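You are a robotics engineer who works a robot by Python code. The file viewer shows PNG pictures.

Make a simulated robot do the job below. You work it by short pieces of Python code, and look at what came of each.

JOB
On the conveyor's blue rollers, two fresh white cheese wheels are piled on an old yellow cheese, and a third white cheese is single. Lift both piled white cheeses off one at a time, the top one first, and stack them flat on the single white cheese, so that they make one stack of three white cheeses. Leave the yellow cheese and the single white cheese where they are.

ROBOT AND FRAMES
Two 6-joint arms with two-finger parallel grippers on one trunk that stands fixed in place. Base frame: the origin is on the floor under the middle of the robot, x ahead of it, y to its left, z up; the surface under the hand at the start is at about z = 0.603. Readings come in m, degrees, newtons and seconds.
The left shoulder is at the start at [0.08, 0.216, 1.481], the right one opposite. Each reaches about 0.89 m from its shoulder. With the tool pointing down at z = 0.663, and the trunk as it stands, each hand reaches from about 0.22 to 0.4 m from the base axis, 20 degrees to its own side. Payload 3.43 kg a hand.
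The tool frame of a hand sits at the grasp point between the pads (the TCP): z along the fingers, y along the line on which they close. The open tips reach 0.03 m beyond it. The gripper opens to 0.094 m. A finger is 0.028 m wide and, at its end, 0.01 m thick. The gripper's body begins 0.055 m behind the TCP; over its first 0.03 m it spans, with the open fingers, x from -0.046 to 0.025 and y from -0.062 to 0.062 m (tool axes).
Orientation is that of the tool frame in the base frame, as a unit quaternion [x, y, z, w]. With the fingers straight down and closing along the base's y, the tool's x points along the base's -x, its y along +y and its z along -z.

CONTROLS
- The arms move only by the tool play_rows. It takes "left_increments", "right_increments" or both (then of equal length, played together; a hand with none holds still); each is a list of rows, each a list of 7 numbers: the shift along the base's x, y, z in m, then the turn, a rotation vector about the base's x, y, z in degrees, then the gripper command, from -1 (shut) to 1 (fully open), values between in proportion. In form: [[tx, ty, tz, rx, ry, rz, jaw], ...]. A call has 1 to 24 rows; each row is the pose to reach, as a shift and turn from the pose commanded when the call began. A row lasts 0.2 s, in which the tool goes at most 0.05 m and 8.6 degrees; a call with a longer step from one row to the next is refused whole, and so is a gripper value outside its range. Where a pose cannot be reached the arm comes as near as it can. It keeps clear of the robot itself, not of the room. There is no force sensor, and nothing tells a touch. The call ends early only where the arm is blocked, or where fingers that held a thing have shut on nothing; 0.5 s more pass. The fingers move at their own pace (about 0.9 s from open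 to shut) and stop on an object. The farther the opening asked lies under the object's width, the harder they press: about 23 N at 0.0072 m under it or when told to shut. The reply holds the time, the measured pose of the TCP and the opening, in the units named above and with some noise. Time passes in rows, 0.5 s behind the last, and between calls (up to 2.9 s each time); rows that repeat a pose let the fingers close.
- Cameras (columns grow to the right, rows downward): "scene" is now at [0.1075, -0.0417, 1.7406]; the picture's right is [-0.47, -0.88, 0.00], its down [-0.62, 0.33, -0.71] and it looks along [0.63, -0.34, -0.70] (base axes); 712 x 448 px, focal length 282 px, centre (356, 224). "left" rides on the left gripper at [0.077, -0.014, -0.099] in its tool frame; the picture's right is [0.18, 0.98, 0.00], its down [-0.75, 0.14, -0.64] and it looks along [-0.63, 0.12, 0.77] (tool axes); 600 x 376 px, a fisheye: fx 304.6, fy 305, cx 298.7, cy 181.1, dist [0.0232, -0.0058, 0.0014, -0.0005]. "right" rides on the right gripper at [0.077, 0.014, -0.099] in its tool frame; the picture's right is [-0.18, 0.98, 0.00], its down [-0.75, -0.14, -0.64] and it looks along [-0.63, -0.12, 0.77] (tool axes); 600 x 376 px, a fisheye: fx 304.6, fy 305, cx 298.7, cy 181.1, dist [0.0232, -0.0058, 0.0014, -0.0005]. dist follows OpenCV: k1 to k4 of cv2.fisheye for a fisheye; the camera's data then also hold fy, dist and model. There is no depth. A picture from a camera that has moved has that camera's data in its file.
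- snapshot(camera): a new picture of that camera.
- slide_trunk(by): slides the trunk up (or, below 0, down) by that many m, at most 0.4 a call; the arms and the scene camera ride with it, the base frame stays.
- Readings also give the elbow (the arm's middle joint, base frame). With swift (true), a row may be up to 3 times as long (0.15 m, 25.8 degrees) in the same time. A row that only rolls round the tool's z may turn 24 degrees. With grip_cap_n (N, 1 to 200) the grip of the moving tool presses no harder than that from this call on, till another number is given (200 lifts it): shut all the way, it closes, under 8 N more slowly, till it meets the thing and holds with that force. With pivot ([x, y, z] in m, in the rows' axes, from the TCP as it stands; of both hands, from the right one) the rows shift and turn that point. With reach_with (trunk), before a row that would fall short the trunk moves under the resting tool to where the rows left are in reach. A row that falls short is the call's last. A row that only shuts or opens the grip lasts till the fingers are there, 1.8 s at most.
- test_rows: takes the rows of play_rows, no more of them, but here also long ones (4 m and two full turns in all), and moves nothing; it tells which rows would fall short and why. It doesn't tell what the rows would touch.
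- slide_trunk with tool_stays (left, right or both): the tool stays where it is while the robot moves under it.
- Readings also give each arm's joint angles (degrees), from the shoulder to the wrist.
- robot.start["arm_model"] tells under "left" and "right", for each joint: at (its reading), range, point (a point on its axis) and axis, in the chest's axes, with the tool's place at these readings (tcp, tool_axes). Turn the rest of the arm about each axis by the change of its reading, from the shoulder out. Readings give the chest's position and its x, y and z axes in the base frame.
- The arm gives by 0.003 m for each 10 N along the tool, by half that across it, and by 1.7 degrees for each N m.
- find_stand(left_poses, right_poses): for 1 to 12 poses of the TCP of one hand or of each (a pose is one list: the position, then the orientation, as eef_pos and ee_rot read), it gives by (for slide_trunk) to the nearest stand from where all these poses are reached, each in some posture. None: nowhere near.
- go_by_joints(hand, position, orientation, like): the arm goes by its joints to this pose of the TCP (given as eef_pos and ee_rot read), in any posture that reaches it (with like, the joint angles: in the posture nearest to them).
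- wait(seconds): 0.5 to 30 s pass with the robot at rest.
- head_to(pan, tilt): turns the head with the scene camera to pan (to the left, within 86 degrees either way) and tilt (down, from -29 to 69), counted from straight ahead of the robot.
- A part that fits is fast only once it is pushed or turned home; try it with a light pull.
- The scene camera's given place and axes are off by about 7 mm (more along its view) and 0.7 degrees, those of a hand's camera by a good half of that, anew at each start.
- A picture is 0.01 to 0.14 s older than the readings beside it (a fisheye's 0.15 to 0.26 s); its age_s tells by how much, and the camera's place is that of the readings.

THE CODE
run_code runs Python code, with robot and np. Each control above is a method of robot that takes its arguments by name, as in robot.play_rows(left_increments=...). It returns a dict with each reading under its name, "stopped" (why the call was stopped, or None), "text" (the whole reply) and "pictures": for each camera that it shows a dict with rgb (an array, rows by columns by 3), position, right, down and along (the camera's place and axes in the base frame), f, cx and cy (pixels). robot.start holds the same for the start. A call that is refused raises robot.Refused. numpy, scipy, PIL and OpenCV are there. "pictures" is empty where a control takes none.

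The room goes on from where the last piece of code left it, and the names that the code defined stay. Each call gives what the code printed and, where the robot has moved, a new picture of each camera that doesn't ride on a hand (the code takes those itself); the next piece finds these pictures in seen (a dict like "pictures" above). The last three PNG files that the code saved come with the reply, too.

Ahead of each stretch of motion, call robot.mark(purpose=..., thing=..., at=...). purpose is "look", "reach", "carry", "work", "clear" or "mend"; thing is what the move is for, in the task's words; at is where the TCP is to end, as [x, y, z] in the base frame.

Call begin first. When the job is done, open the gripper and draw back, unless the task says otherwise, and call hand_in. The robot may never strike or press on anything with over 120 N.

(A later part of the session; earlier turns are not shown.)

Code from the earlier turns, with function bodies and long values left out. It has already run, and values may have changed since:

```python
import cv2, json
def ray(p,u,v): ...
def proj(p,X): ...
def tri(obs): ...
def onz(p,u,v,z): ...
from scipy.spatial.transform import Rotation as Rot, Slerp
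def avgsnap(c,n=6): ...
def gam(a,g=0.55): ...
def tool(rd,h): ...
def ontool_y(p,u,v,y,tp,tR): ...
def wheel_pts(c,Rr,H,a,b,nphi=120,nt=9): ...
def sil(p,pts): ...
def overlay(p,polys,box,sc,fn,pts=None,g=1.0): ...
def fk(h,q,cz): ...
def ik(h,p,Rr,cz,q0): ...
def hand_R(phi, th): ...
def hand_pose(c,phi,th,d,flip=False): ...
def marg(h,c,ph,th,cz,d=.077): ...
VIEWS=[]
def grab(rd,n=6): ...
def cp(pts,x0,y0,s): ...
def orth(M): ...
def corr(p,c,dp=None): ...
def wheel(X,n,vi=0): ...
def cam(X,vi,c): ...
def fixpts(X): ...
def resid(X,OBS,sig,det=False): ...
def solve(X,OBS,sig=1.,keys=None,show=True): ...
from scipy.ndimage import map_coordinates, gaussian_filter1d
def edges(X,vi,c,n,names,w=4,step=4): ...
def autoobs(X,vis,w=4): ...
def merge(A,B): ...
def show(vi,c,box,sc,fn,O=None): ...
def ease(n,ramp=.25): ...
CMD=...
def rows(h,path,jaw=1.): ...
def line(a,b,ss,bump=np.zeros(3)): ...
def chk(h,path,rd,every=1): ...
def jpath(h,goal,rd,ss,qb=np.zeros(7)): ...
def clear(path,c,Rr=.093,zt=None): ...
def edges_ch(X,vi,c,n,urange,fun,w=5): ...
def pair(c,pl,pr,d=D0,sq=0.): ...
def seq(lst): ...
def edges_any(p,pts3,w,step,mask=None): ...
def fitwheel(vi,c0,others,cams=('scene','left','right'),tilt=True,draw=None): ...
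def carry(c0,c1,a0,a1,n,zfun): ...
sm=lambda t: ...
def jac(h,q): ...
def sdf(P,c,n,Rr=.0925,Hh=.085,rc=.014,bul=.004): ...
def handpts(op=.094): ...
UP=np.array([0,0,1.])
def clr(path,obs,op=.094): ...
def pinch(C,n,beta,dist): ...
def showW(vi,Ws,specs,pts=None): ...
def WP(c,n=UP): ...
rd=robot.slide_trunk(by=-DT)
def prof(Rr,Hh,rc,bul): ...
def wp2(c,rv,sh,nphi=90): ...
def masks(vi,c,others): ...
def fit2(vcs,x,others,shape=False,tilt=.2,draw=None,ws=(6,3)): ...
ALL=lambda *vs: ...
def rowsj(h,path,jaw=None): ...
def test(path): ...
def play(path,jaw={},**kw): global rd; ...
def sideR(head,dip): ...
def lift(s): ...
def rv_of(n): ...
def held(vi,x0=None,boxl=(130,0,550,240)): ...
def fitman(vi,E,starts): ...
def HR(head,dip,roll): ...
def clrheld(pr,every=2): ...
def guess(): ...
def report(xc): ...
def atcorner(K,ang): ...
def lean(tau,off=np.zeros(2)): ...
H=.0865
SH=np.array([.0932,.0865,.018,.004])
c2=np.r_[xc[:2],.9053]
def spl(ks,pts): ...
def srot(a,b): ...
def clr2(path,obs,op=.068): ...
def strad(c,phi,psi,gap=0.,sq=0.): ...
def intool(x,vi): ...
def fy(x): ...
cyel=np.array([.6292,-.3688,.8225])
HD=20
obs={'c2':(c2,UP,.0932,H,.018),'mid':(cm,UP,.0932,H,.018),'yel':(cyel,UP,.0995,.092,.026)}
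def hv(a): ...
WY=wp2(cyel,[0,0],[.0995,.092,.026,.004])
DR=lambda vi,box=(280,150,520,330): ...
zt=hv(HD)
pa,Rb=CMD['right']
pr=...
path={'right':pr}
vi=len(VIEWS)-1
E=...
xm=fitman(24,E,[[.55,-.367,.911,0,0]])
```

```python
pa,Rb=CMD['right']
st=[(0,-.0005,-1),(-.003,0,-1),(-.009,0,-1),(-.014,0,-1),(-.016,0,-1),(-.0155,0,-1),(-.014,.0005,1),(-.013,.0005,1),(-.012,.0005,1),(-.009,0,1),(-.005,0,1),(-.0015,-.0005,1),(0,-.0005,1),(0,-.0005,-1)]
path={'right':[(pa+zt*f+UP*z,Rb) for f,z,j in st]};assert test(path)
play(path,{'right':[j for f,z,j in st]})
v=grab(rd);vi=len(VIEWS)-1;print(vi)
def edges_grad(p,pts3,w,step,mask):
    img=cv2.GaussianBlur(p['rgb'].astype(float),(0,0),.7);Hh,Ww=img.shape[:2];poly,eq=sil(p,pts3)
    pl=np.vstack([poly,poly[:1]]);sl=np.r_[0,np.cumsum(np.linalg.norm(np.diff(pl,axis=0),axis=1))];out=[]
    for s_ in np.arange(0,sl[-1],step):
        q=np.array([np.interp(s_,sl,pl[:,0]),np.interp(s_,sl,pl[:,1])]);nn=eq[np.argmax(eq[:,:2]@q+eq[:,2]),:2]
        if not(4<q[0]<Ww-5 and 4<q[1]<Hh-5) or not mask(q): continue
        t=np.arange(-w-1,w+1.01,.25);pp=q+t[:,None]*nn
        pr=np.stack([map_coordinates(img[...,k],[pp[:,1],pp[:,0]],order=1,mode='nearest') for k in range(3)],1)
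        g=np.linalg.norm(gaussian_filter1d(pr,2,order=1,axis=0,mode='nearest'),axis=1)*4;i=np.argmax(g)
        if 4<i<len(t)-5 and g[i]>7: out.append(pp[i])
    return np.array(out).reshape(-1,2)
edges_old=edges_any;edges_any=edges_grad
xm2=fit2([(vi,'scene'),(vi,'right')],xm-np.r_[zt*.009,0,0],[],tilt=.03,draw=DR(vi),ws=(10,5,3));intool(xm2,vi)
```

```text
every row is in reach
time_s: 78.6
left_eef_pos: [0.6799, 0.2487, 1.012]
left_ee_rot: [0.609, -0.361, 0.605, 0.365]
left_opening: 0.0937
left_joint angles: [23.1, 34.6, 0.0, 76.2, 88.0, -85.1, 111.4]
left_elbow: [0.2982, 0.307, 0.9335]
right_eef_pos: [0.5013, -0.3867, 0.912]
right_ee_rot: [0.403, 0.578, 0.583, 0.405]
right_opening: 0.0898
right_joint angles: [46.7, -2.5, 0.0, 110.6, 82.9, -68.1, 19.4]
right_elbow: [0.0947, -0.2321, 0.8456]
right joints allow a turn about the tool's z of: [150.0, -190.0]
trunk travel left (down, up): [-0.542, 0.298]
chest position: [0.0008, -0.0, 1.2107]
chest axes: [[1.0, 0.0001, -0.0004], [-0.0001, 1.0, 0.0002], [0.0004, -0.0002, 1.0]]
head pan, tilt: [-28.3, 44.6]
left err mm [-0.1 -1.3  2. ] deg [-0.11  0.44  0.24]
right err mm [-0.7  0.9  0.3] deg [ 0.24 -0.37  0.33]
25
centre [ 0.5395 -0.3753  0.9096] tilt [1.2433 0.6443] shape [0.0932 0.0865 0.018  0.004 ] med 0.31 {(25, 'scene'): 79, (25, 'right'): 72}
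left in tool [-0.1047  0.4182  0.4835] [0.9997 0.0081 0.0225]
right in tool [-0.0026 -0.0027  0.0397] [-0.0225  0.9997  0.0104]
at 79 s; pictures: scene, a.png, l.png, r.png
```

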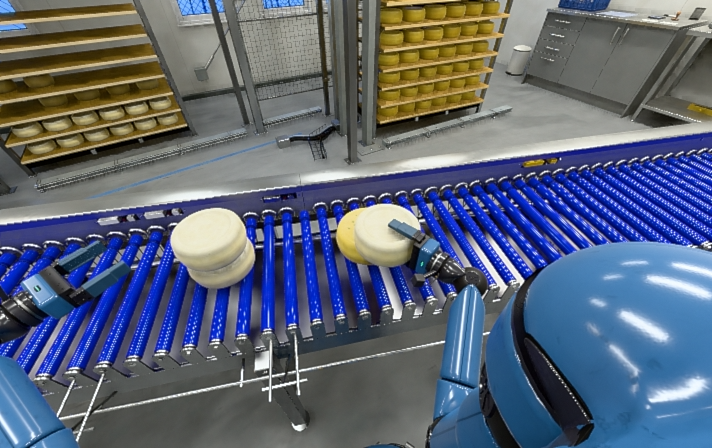

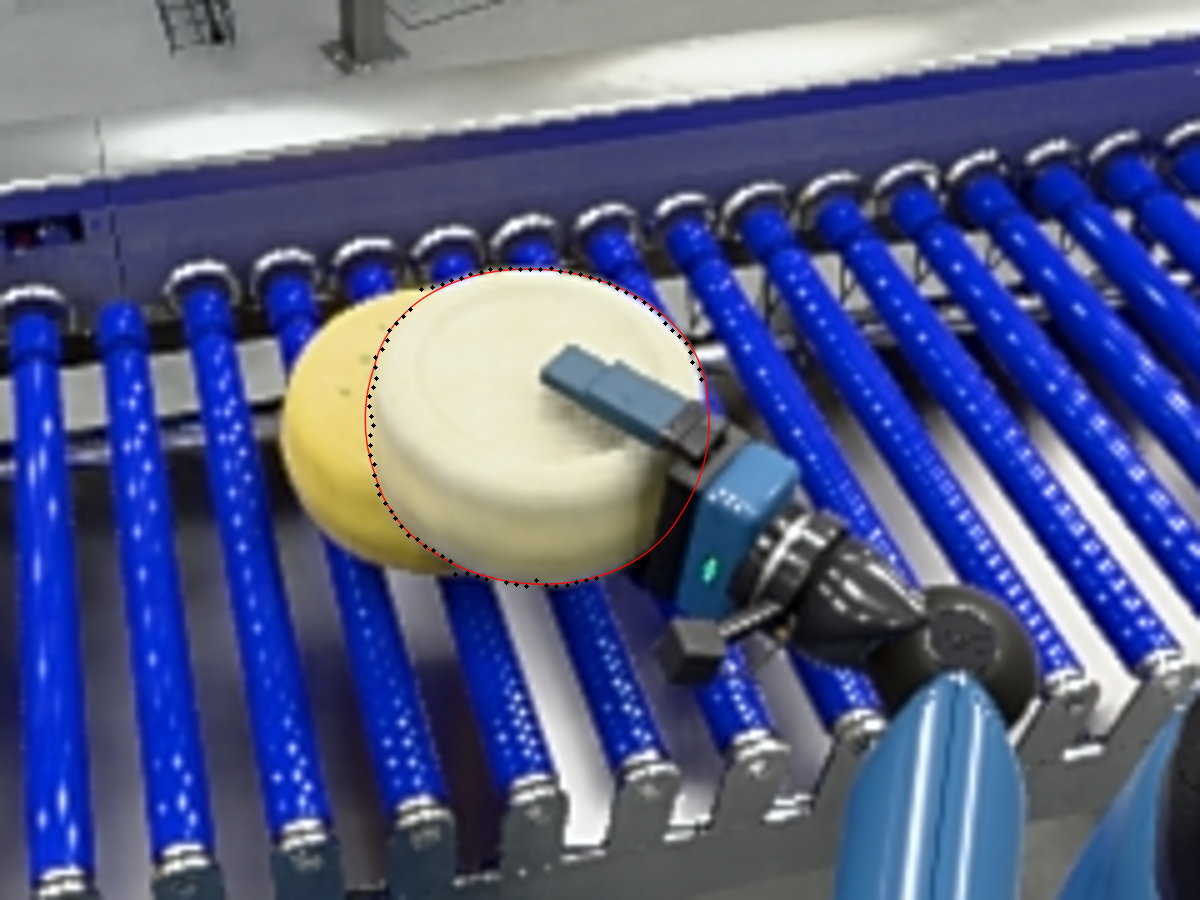

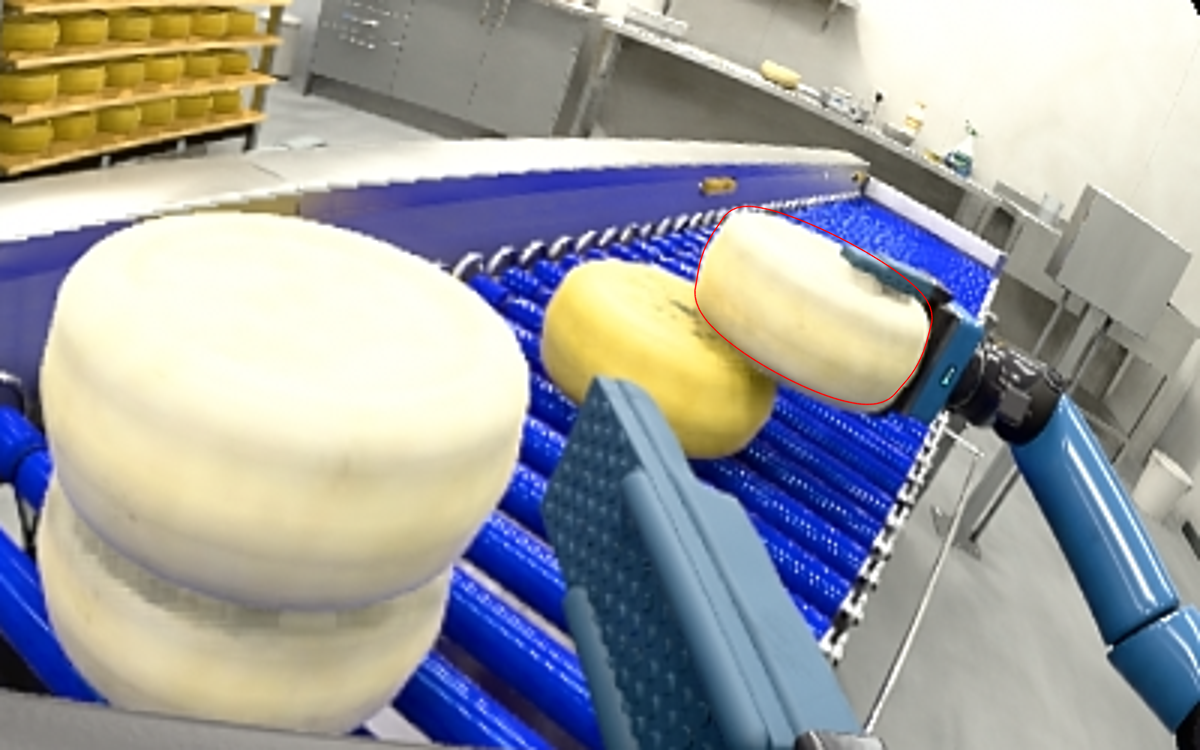

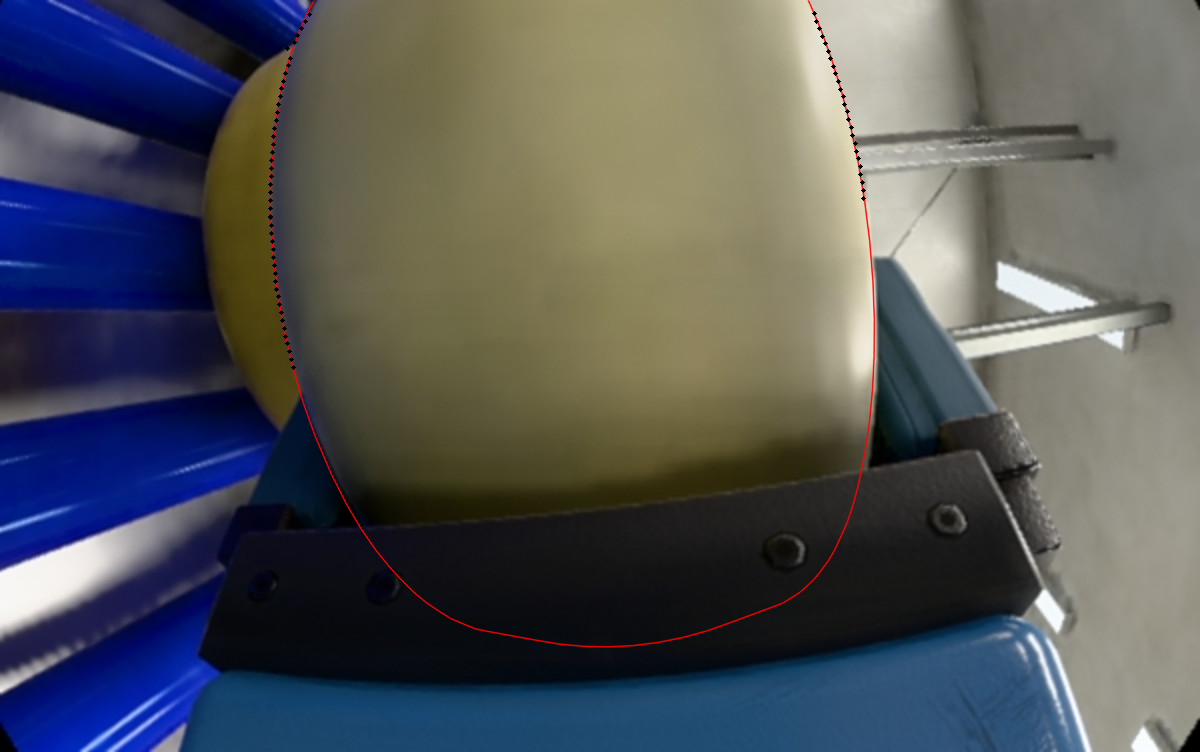

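```python
pa,Ra=CMD['right'];OFF=np.array([0,0,.04]);Ca=pa+Ra.apply(OFF);pr=[]
for s in ease(8,.4):
    R_=sideR(HD,-7*s);pr.append((Ca+UP*.04*s-R_.apply(OFF),R_))
path={'right':pr};assert test(path)
robot.mark(purpose='carry',thing='second white cheese',at=[.745,.04,1.03])
play(path)
v=grab(rd);vi=len(VIEWS)-1;print(vi)
ct=np.array([-.001,-.005,.042]);nt=np.array([0,np.cos(.07),np.sin(.07)])
xm2=fit2([(vi,'scene'),(vi,'right')],guess(),[],tilt=.15,draw=DR(vi,(280,130,520,310)),ws=(12,6,3));intool(xm2,vi)
```

```text
every row is in reach
time_s: 80.7
left_eef_pos: [0.6817, 0.2485, 1.0099]
left_ee_rot: [0.61, -0.361, 0.604, 0.365]
left_opening: 0.0937
left_joint angles: [23.1, 34.6, 0.0, 76.2, 88.0, -85.1, 111.4]
left_elbow: [0.2982, 0.307, 0.9335]
right_eef_pos: [0.503, -0.39, 0.9428]
right_ee_rot: [0.38, 0.544, 0.614, 0.427]
right_opening: 0.0901
right_joint angles: [46.4, -2.1, 0.0, 111.9, 88.8, -65.6, 18.6]
right_elbow: [0.0983, -0.2327, 0.8452]
right joints allow a turn about the tool's z of: [150.0, -190.0]
trunk travel left (down, up): [-0.542, 0.298]
chest position: [0.0042, -0.0013, 1.2103]
chest axes: [[1.0, 0.0, -0.0026], [0.0, 1.0, 0.0016], [0.0026, -0.0016, 1.0]]
head pan, tilt: [-28.3, 44.6]
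left err mm [ 1.7 -1.5 -0.1] deg [-0.03  0.58  0.24]
right err mm [ 0.7 -2.5 -4. ] deg [0.05 0.19 0.26]
26
centre [ 0.5401 -0.3759  0.9455] tilt [ 3.0001 -6.1525] shape [0.0932 0.0865 0.018  0.004 ] med 0.31 {(26, 'scene'): 83, (26, 'right'): 76}
left in tool [-0.0662  0.4196  0.4834] [ 0.9917  0.1282 -0.009 ]
right in tool [ 0.0004 -0.002   0.0397] [-0.0099  1.      0.0004]
at 81 s; pictures: scene, a.png, l.png, r.png
```

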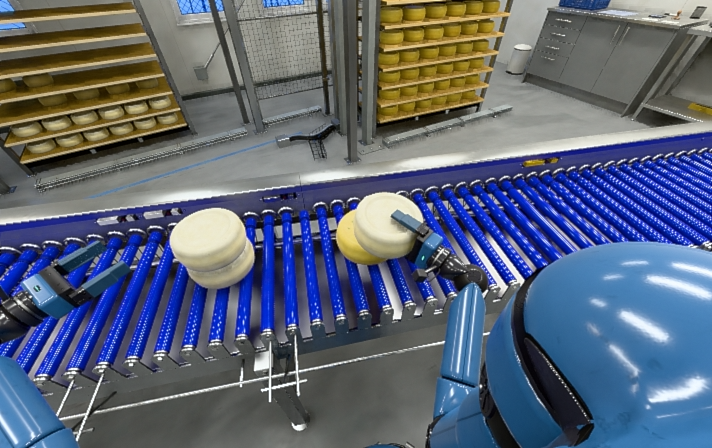

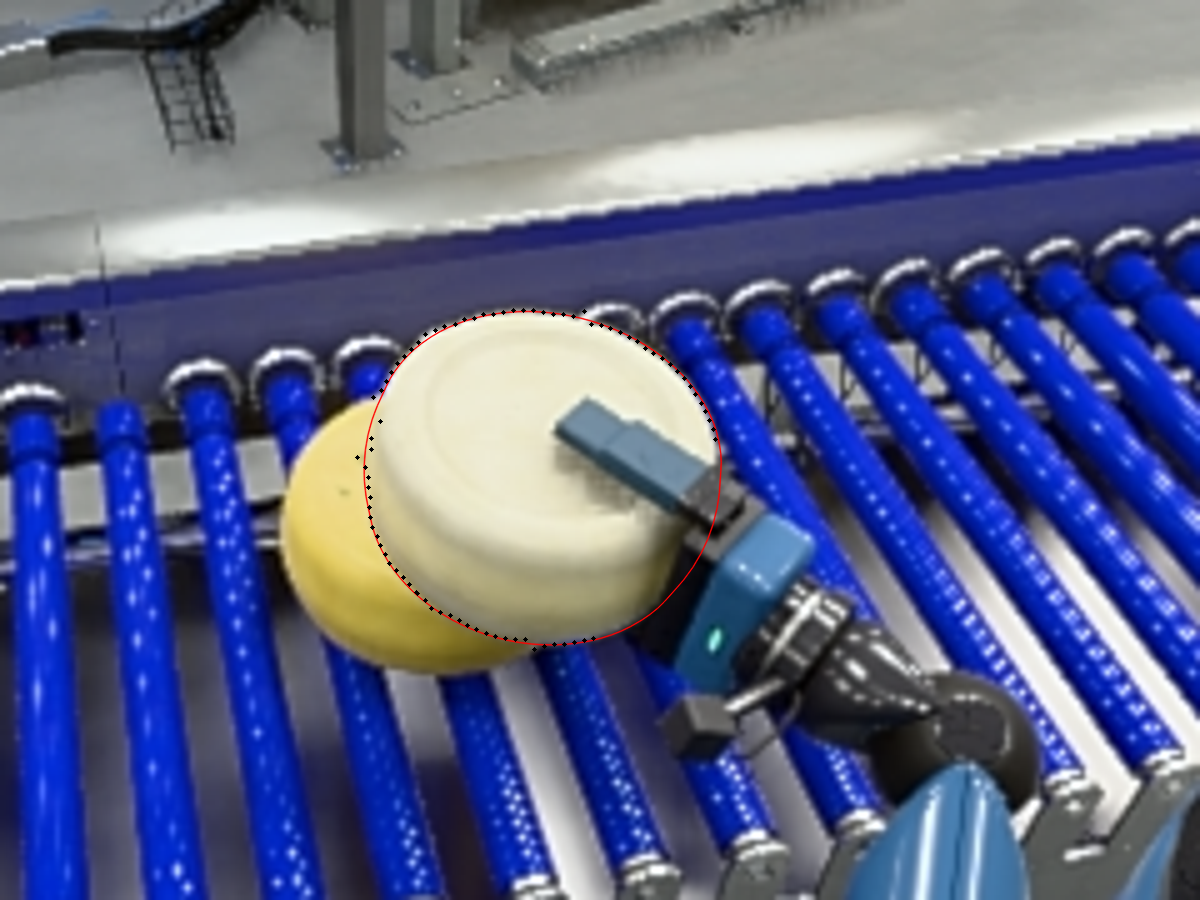

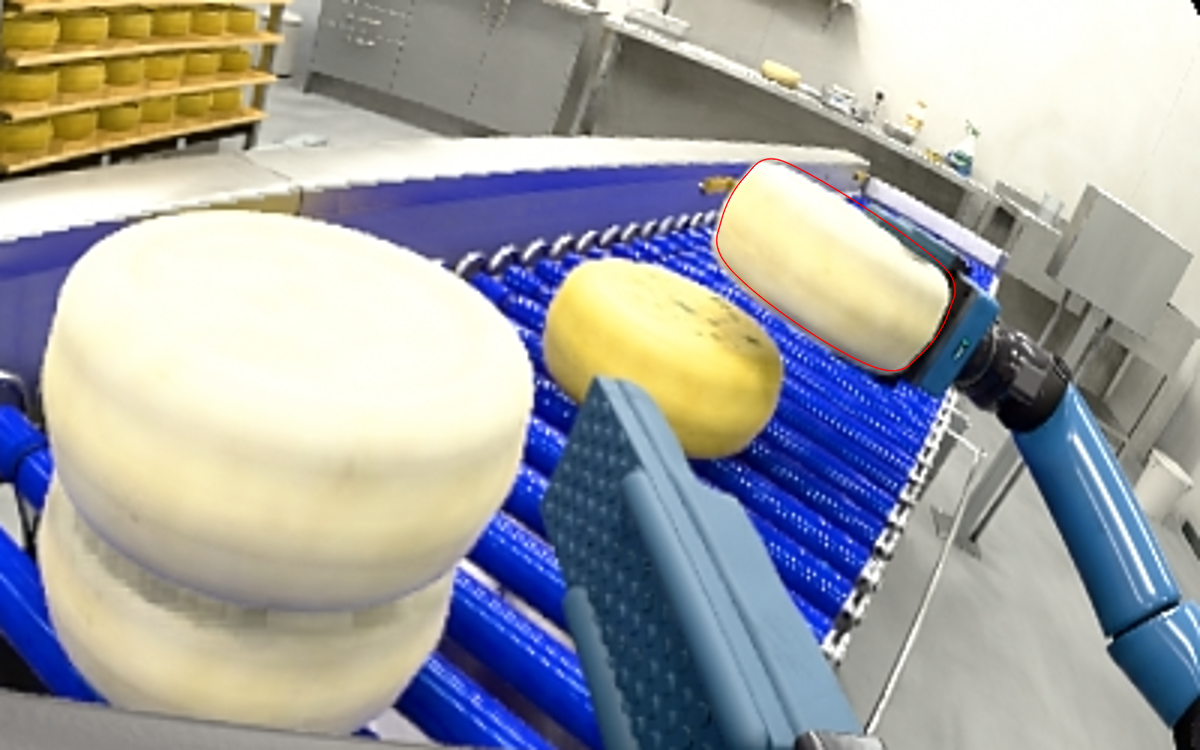

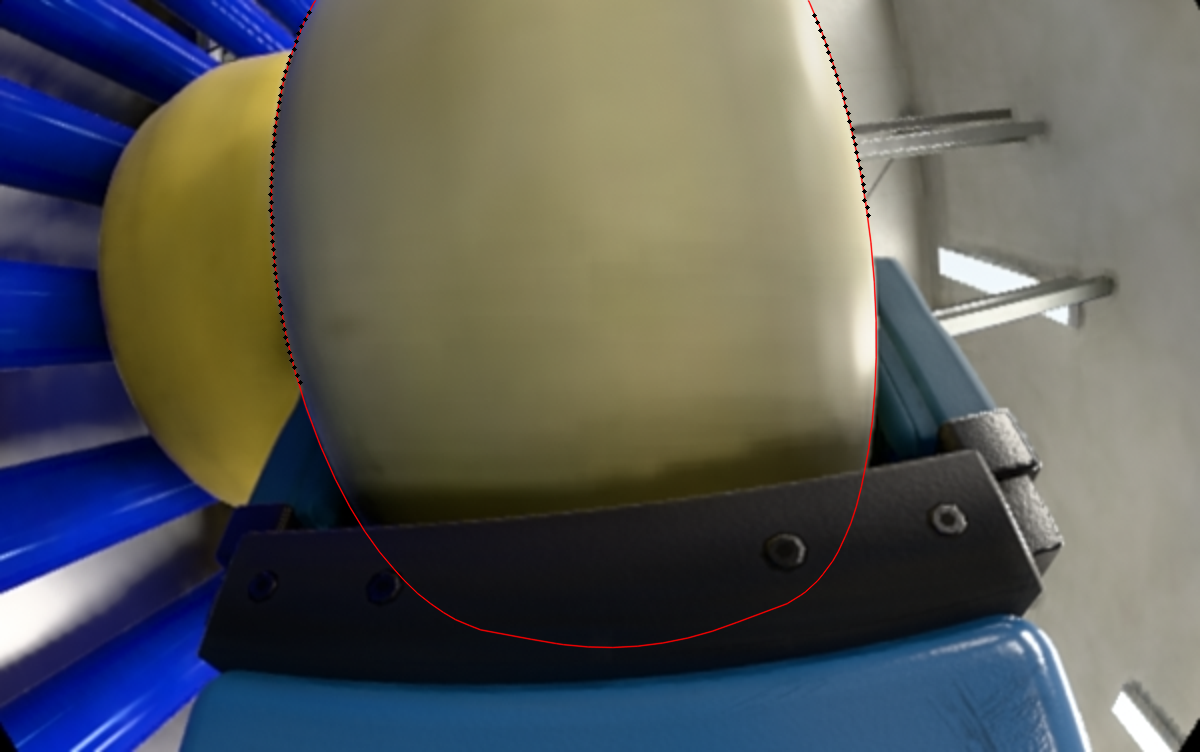

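```python
ZT=.9487;m_=-hv(HD);kax=np.cross(UP,-m_);ct=np.array([0,-.0015,.04]);nt=np.array([0,1.,0])
def lean2(tau,e=-.003):
    t=np.radians(tau);R_=Rot.from_rotvec(kax*t);cc=np.r_[c2[:2],ZT+.018]-m_*(e+.071+.018*t)
    return np.r_[cc+R_.apply(m_*.071+UP*(H/2-.018)),(kax*t)[:2]]
pa,Ra=CMD['right'];Ca=pa+Ra.apply(ct);Cb=lean2(11)[:3]+UP*.016;N=24;pr=[]
for t_ in np.arange(1,N+1)/N:
    s=sm(t_);R_=sideR(HD,-7+17*sm((t_-.62)/.38))
    z=Ca[2]+(1.042-Ca[2])*sm(t_/.5)+(Cb[2]-1.042)*sm((t_-.75)/.25)
    pr.append((np.r_[(Ca+(Cb-Ca)*s)[:2],z]-R_.apply(ct),R_))
A=np.vstack(handpts(.09));fl=CMD['left'][0]+CMD['left'][1].apply(A)
dw=[round(1000*sdf(wp2(p+R_.apply(ct),rv_of(R_.apply(nt)),SH),*obs['c2']).min()) for p,R_ in pr];dh=[round(1000*sdf(p+R_.apply(A),*obs['c2']).min()) for p,R_ in pr]
p,R_=pr[-1];dl=(np.linalg.norm((p+R_.apply(A))[:,None]-fl[None],axis=2).min(),sdf(fl,Cb,UP).min())
print(dw,dh,dl);chk('right',pr,rd,3);assert min(dw)>12 and min(dh)>12 and min(dl)>.04
path={'right':pr};assert test(path)
robot.mark(purpose='carry',thing='second white cheese',at=[float(x) for x in pr[-1][0]-UP*.012])
play(path)
v=grab(rd);vi=len(VIEWS)-1;print(vi)
DR=lambda vi:[(vi,'scene',(130,130,330,310),5,'a.png'),(vi,'left',(130,0,550,260),3,'l.png'),(vi,'right',(0,0,600,376),2,'r.png')]
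W2=wp2(c2,[0,0],SH)
xm2=fit2(ALL(vi),guess(),[W2],tilt=.3,draw=DR(vi),ws=(10,5,3));intool(xm2,vi)
def rep2(x):
    w=wp2(x[:3],x[3:5],SH,360);lo=w[w[:,2].argmin()];n=Rot.from_rotvec([*x[3:5],0]).apply(UP);e=np.r_[lo[:2]-(.071+.018*np.arccos(n[2]))*n[:2]/np.linalg.norm(n[:2])-c2[:2],0]
    print('low',lo,'tilt',np.degrees(np.arccos(n[2])),'az',np.degrees(np.arctan2(n[1],n[0])),'flat offset fwd,left',-e@m_,e@kax)
rep2(xm2)
```

```text
[298, 292, 281, 267, 250, 230, 209, 187, 164, 141, 118, 96, 76, 62, 55, 52, 50, 49, 48, 41, 33, 25, 19, 17] [380, 373, 362, 348, 332, 311, 287, 262, 236, 209, 181, 153, 125, 98, 74, 54, 43, 37, 34, 31, 28, 25, 22, 21] (np.float64(0.09111091141453398), np.float64(0.09671489548308))
right 0 [ 0.503 -0.385  0.949] [ 46.  -2. 113.  88. -65.  19.] e0 step 0.003 0.0 elb [ 0.1  -0.23  0.85] wr [ 0.31 -0.45  0.92]
right 3 [ 0.52  -0.356  0.971] [ 40.  -3. 117.  84. -60.  24.] e0 step 0.018 0.0 elb [ 0.1  -0.23  0.85] wr [ 0.33 -0.43  0.95]
right 6 [ 0.55  -0.299  1.004] [ 29.  -2. 123.  73. -52.  34.] e0 step 0.027 0.0 elb [ 0.1  -0.23  0.85] wr [ 0.36 -0.37  0.98]
right 9 [ 0.59  -0.226  1.032] [ 14.   2. 124.  55. -43.  48.] e0 step 0.030 0.0 elb [ 0.13 -0.23  0.85] wr [ 0.4  -0.3   1.01]
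right 12 [ 0.633 -0.147  1.039] [  0.   7. 119.  37. -35.  61.] e0 step 0.030 0.0 elb [ 0.16 -0.22  0.86] wr [ 0.44 -0.22  1.01]
right 15 [ 0.674 -0.07   1.039] [-11.  14. 110.  19. -29.  74.] e0 step 0.028 0.7 elb [ 0.2  -0.19  0.87] wr [ 0.48 -0.14  1.02]
right 18 [ 0.709 -0.007  1.042] [-18.  23. 102.   4. -35.  87.] e0 step 0.022 2.7 elb [ 0.25 -0.16  0.89] wr [ 0.52 -0.08  1.04]
right 21 [0.731 0.033 1.033] [-21.  29.  95.  -2. -42.  91.] e0 step 0.012 2.2 elb [ 0.28 -0.14  0.91] wr [ 0.54 -0.04  1.06]
right 23 [0.735 0.041 1.029] [-22.  31.  93.  -3. -44.  92.] e0 step 0.003 0.6 elb [ 0.28 -0.13  0.92] wr [ 0.55 -0.03  1.07]
every row is in reach
time_s: 86.0
left_eef_pos: [0.6828, 0.2493, 1.0087]
left_ee_rot: [0.61, -0.36, 0.604, 0.365]
left_opening: 0.0937
left_joint angles: [23.1, 34.6, 0.0, 76.3, 88.0, -85.2, 111.4]
left_elbow: [0.2976, 0.3082, 0.9358]
right_eef_pos: [0.7381, 0.0407, 1.022]
right_ee_rot: [0.44, 0.628, 0.527, 0.367]
right_opening: 0.0902
right_joint angles: [-21.9, 30.5, 0.0, 92.8, -2.6, -43.3, 92.3]
right_elbow: [0.2815, -0.1332, 0.9159]
right joints allow a turn about the tool's z of: [80.0, -260.0]
trunk travel left (down, up): [-0.542, 0.298]
chest position: [0.0037, 0.0004, 1.2102]
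chest axes: [[1.0, 0.0, -0.0035], [0.0, 1.0, -0.0003], [0.0035, 0.0003, 1.0]]
head pan, tilt: [-28.3, 44.6]
left err mm [ 2.8 -0.7 -1.3] deg [-0.1   0.63  0.31]
right err mm [ 2.6 -0.4 -7.5] deg [0.11 0.16 0.1 ]
27
centre [0.7769 0.0526 1.0135] tilt [-2.0787 11.1546] shape [0.0932 0.0865 0.018  0.004 ] med 0.34 {(27, 'scene'): 63, (27, 'left'): 21, (27, 'right'): 26}
left in tool [0.0055 0.0105 0.2178] [ 0.9826 -0.1771  0.0564]
right in tool [-0.0022 -0.0013  0.0414] [-0.0299  0.9994  0.0189]
low [0.8402 0.065  0.9567] tilt 11.346585624461769 az 10.5560286315934 flat offset fwd,left 0.0004965629432618 -0.0010868584514173796
at 86 s; pictures: scene, a.png, l.png, r.png
```

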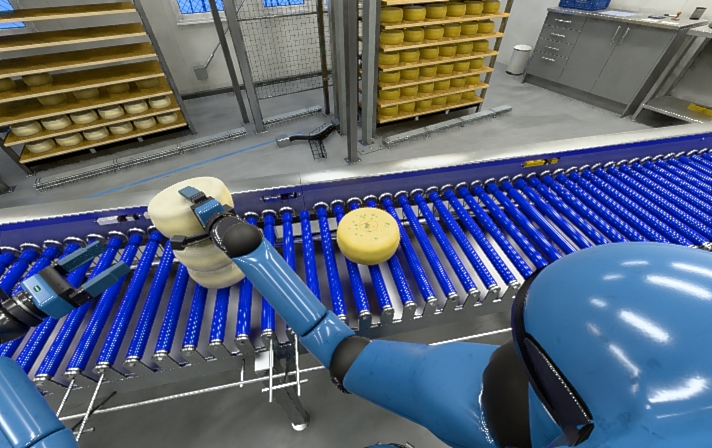

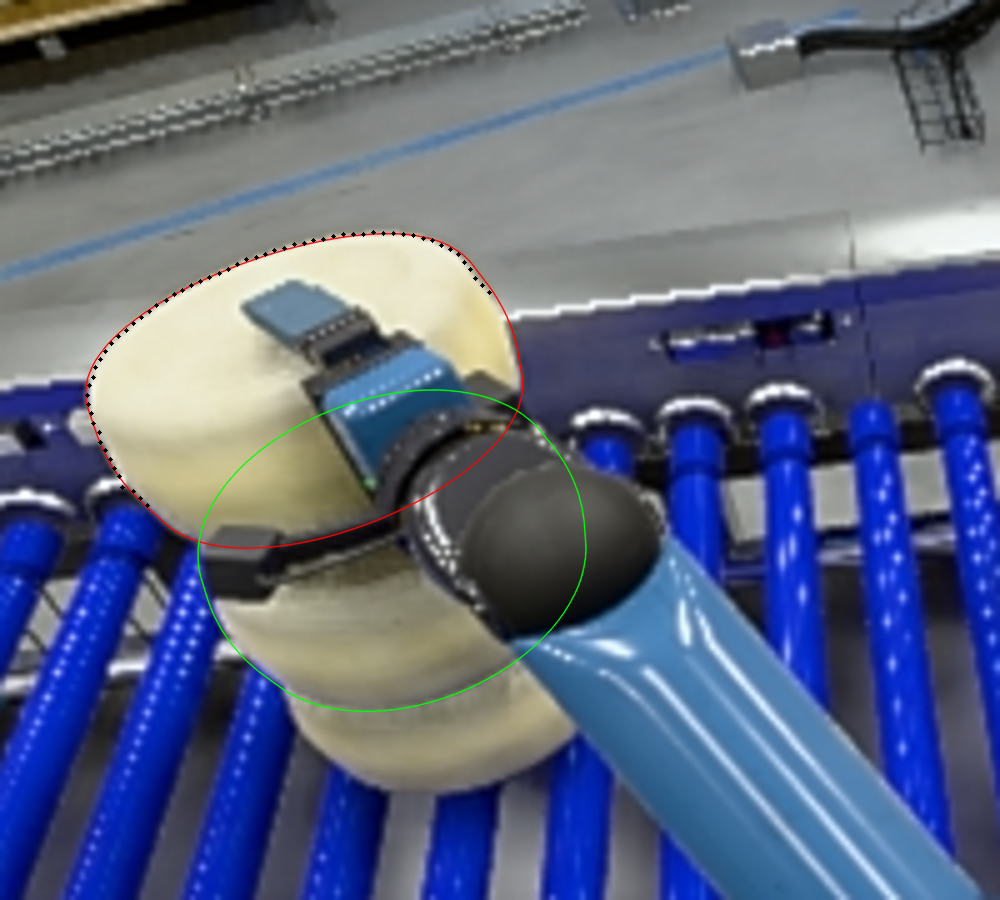

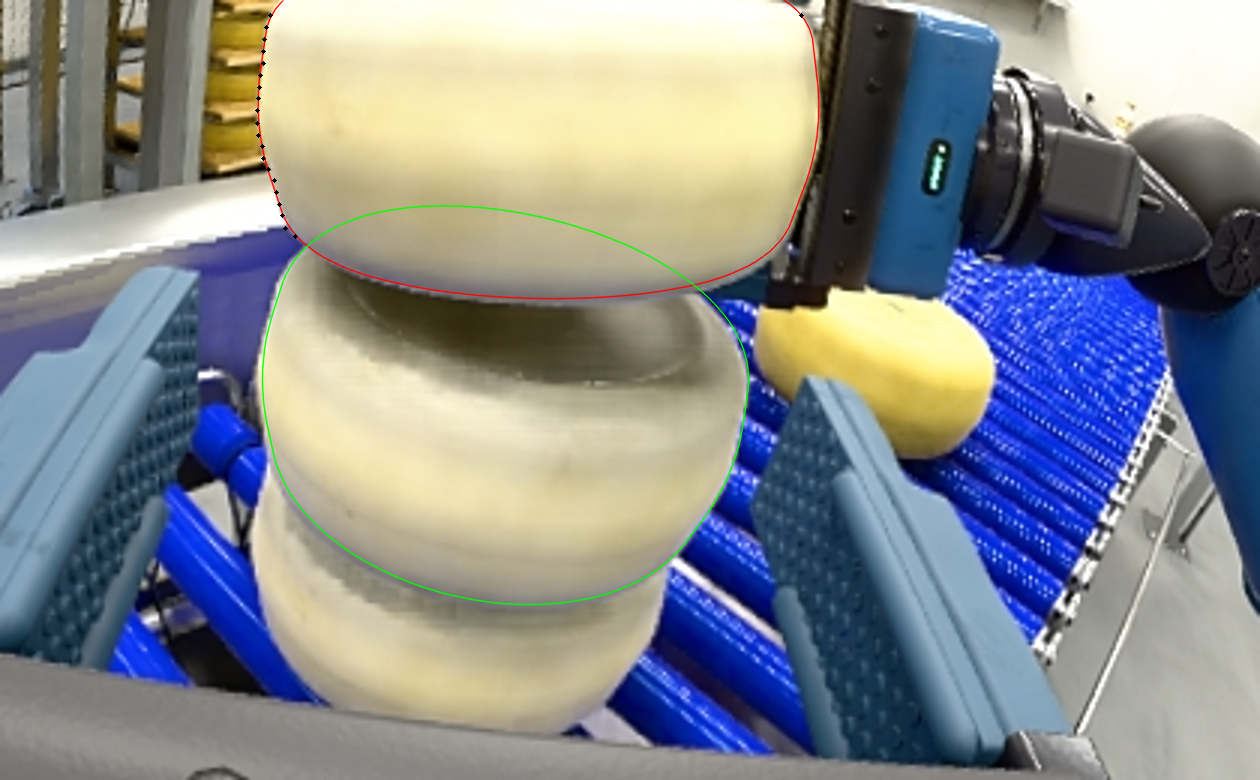

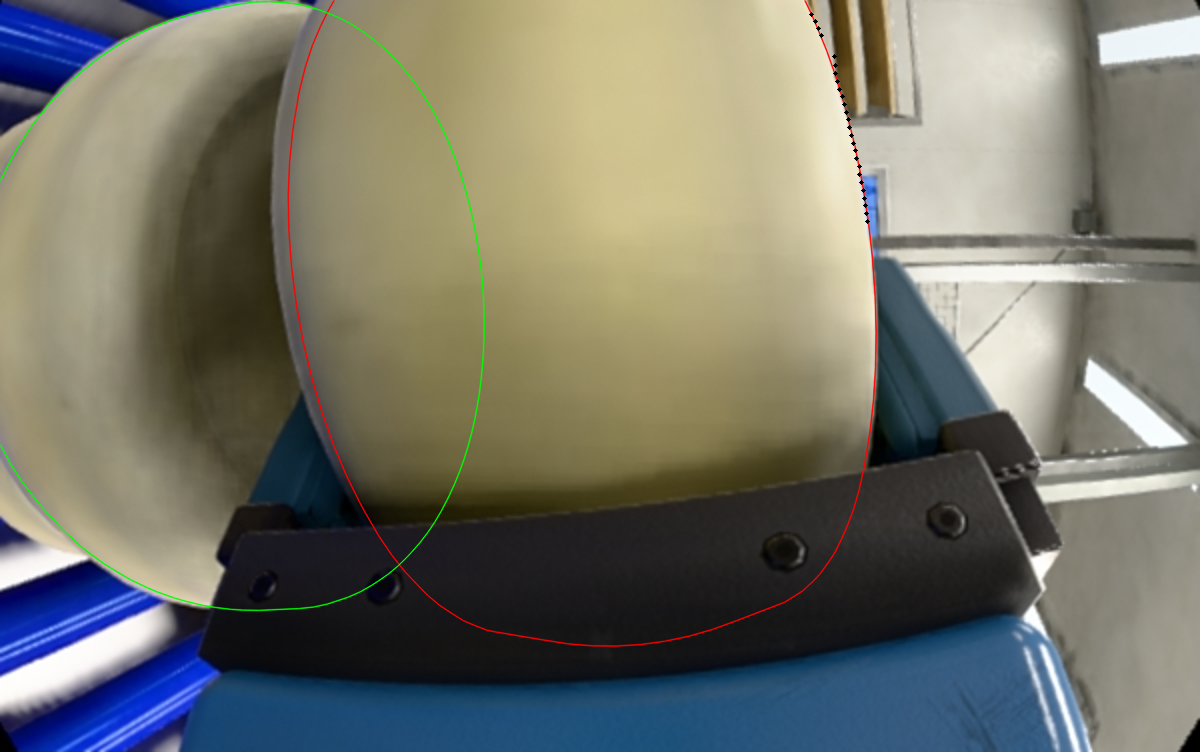

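```python
pa,Ra=CMD['right'];Ca=pa+Ra.apply(ct);d0=Ca-lean2(10,-.004)[:3];pr=[]
for t_ in np.arange(1,9)/8:
    tau=10+11*sm(t_);R_=sideR(HD,tau);k=sm(t_/.7)
    pr.append((lean2(tau,-.004)[:3]+d0*(1-k)+UP*.001*k-R_.apply(ct),R_))
TL=np.array([0,-.047,.030]);p,R_=pr[-1];Q0=p+R_.apply(TL-[0,0,.061])
def atQ(Q,dip,L):
    R_=sideR(HD,dip);return (Q-R_.apply(TL-[0,0,L]),R_)
pr+=[pr[-1]];jw=[-1]*8+[1]
for s in ease(8,.3): pr.append(atQ(Q0,21+4*min(1,2*s),.061-.038*s));jw.append(1)
print([round(1000*sdf(p+R_.apply(A),*obs['c2']).min()) for p,R_ in pr],Q0)
path={'right':pr};assert test(path)
play(path,{'right':jw})
v=grab(rd);vi=len(VIEWS)-1;print(vi)
xm2=fit2(ALL(vi),lean2(19,-.005),[W2],tilt=.5,draw=DR(vi),ws=(10,5,3));rep2(xm2)
def tiprep(x):
    n=Rot.from_rotvec([*x[3:5],0]).apply(UP);tp,tR=tool(rd,'right');Kc=tp+tR.apply(TL);bc=x[:3]-n*H/2;d=Kc-bc
    print('tip',Kc,'r',np.linalg.norm(d-n*(d@n)),'side',d@kax,'gap',d@n)
tiprep(xm2)
```

```text
[20, 19, 18, 17, 17, 19, 21, 22, 22, 22, 23, 24, 26, 29, 32, 34, 34] [0.7038 0.0295 0.9997]
every row is in reach
time_s: 89.9
left_eef_pos: [0.6799, 0.2493, 1.0099]
left_ee_rot: [0.61, -0.36, 0.604, 0.365]
left_opening: 0.0937
left_joint angles: [23.1, 34.6, 0.0, 76.3, 88.0, -85.2, 111.4]
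left_elbow: [0.2976, 0.3082, 0.9358]
right_eef_pos: [0.7196, 0.0343, 1.0419]
right_ee_rot: [0.483, 0.687, 0.446, 0.309]
right_opening: 0.0941
right_joint angles: [-21.9, 35.5, 0.0, 97.5, -1.6, -67.1, 91.8]
right_elbow: [0.3009, -0.1235, 0.9367]
right joints allow a turn about the tool's z of: [80.0, -260.0]
trunk travel left (down, up): [-0.542, 0.298]
chest position: [0.0007, -0.0006, 1.2105]
chest axes: [[1.0, -0.0001, -0.0014], [0.0001, 1.0, -0.0001], [0.0014, 0.0001, 1.0]]
head pan, tilt: [-28.3, 44.6]
left err mm [-0.1 -0.7 -0.1] deg [-0.1   0.63  0.31]
right err mm [ 3.1  0.1 -3.3] deg [ 0.59 -0.56  0.01]
28
centre [0.7752 0.0515 1.0146] tilt [-5.4367 18.6886] shape [0.0932 0.0865 0.018  0.004 ] med 0.29 {(28, 'scene'): 22, (28, 'left'): 38, (28, 'right'): 5}
low [0.832  0.0677 0.9491] tilt 19.46338701339631 az 16.220248818080126 flat offset fwd,left -0.009632864725386053 -0.002868746979171074
tip [0.727  0.0374 0.9867] r 0.03804901265242656 side 0.0022350872917000515 gap 0.00023501875389395478
at 90 s; pictures: scene, a.png, l.png, r.png
```

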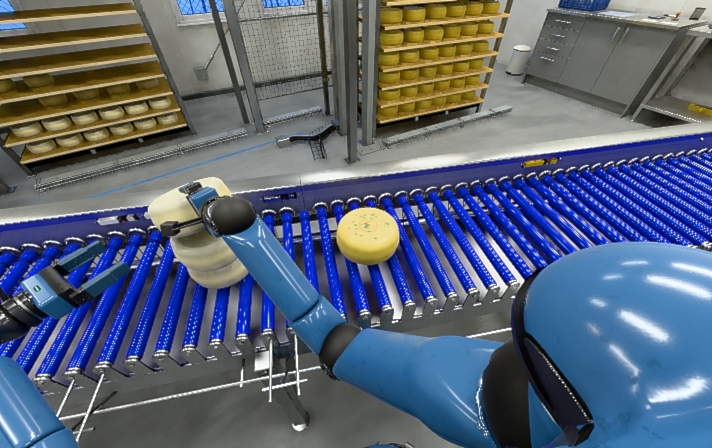

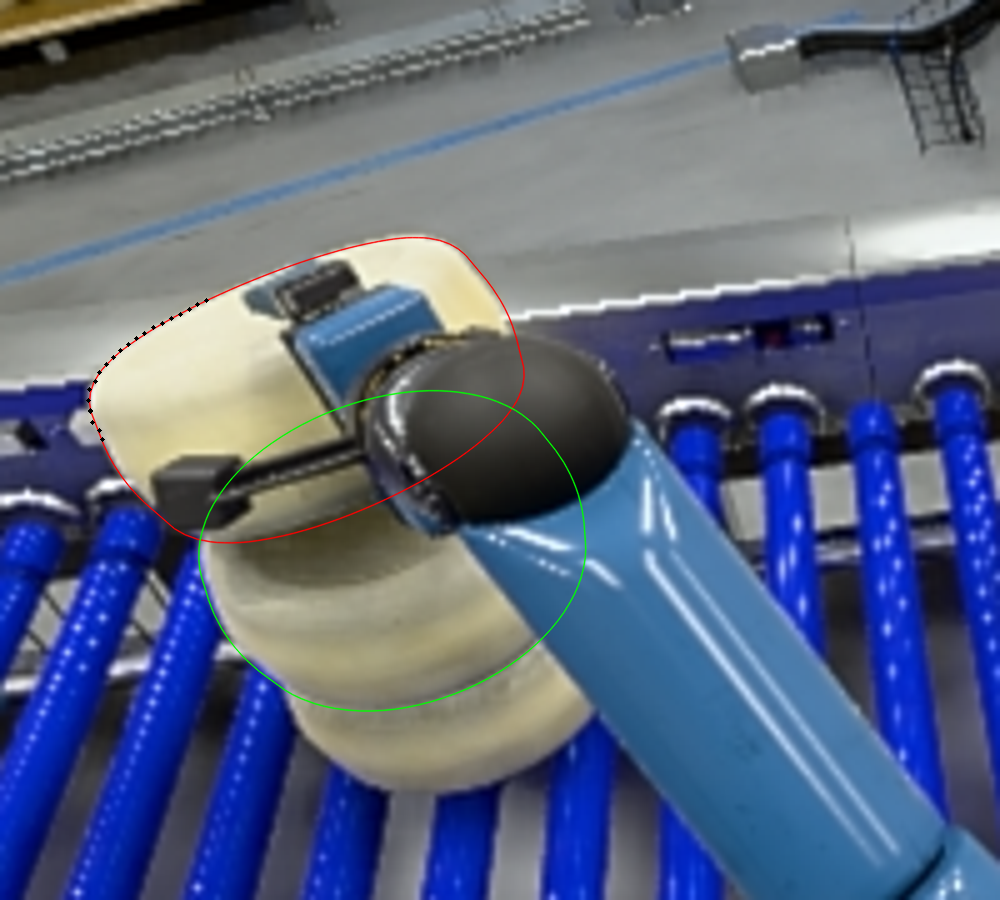

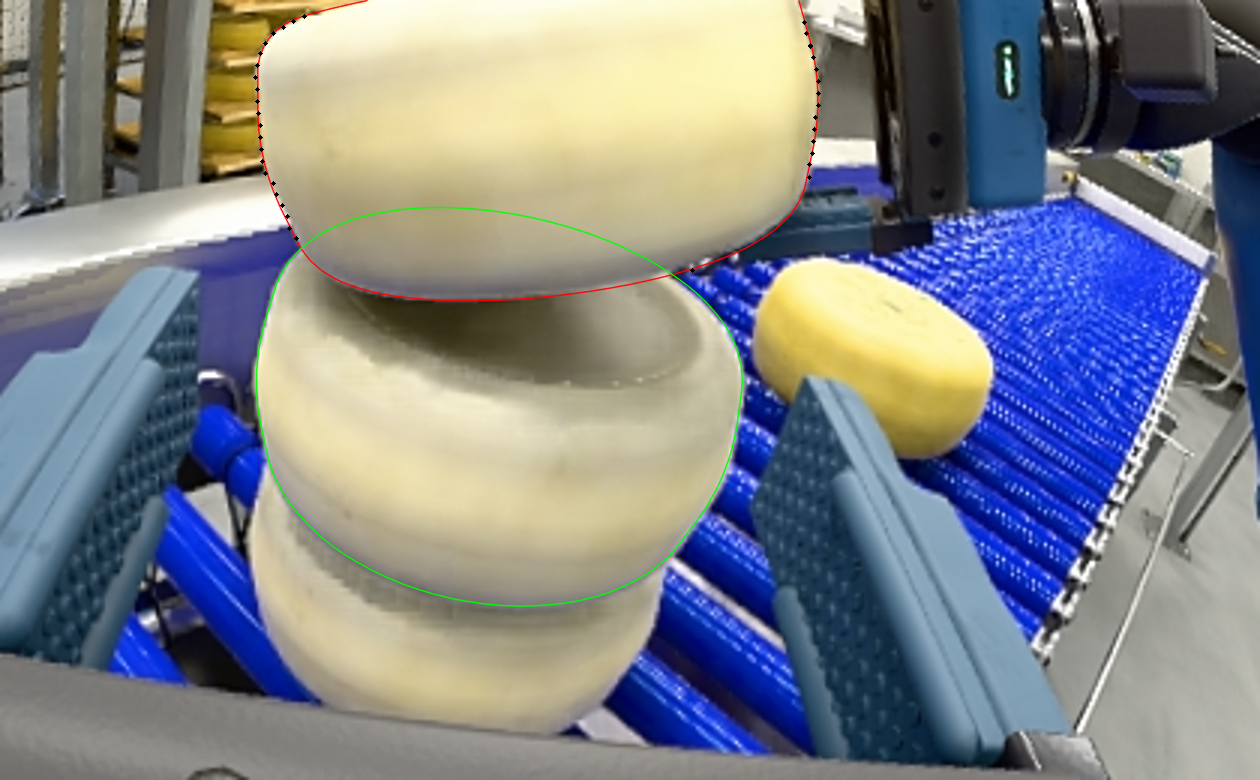

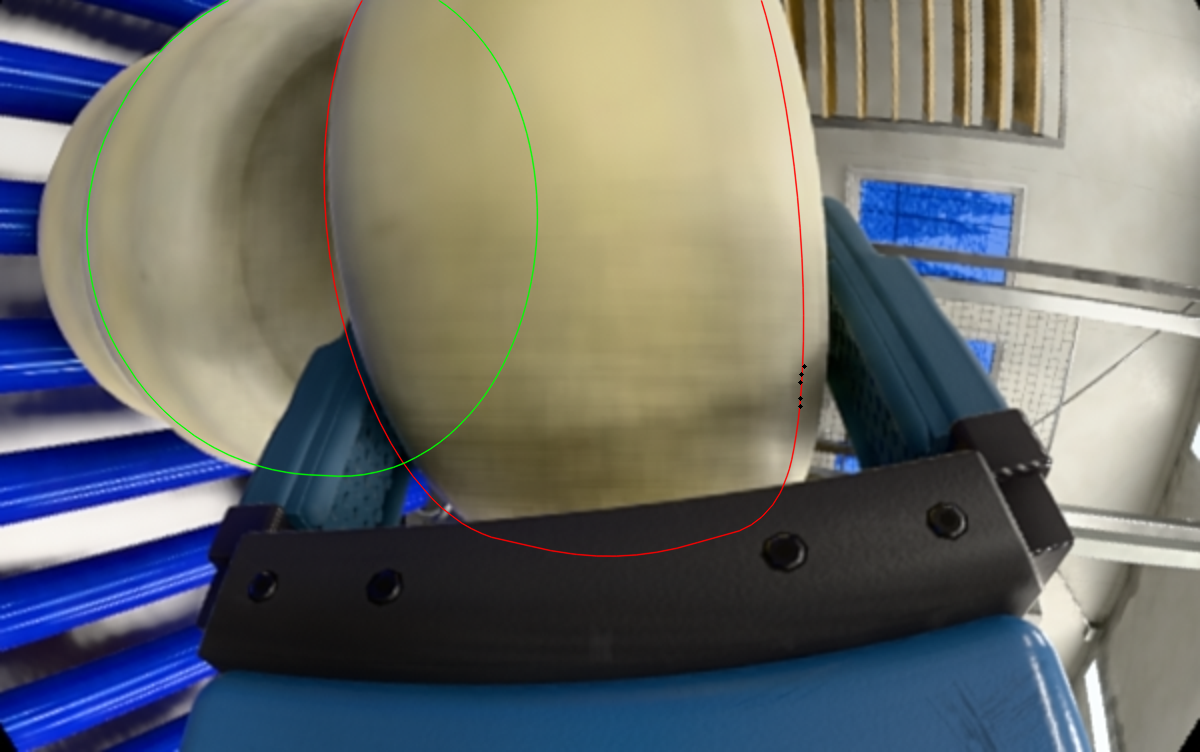

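```python
E={'right':cp([(352,10),(330,100),(327,190),(342,290),(385,410),(450,505),(782,10),(808,90),(822,180),(828,280),(822,400),(808,470)],0,0,2),
'left':cp([(330,8),(275,32),(258,80),(265,165),(295,235),(380,292),(480,302),(600,290),(700,270),(800,205),(819,100),(803,10)],130,0,3),
'scene':cp([(92,400),(130,345),(205,300),(370,243),(420,236),(480,268),(515,330),(115,465),(150,505)],130,130,5)}
xm2=fitman(28,E,[lean2(21,-.01)]);rep2(xm2);tiprep(xm2);intool(xm2,28)
tp,tR=tool(rd,'right');n=Rot.from_rotvec([*xm2[3:5],0]).apply(UP)
print('upper tip gap',(tp+tR.apply([0,.047,.03])-xm2[:3])@n-H/2)
showW(28,[wp2(xm2[:3],xm2[3:5],SH),W2],[('left',(130,0,550,260),3,'l.png'),('right',(0,0,600,376),2,'r.png')])
```

```text
8.2 [0.7735 0.0524 1.0169] [-6.8733 20.492 ]
low [0.827  0.071  0.9492] tilt 21.61396647344785 az 18.542087423025947 flat offset fwd,left -0.014065857441551142 -0.0012170943784584774
tip [0.727  0.0374 0.9867] r 0.034318260402390145 side 0.0013970306902658179 gap -0.0028397800409484934
left in tool [0.0077 0.011  0.2177] [ 0.9336 -0.3533  0.0591]
right in tool [-0.0016  0.0006  0.0621] [-0.0036  0.9989 -0.0464]
upper tip gap 0.004558188094212413
at 90 s; pictures: l.png, r.png
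```

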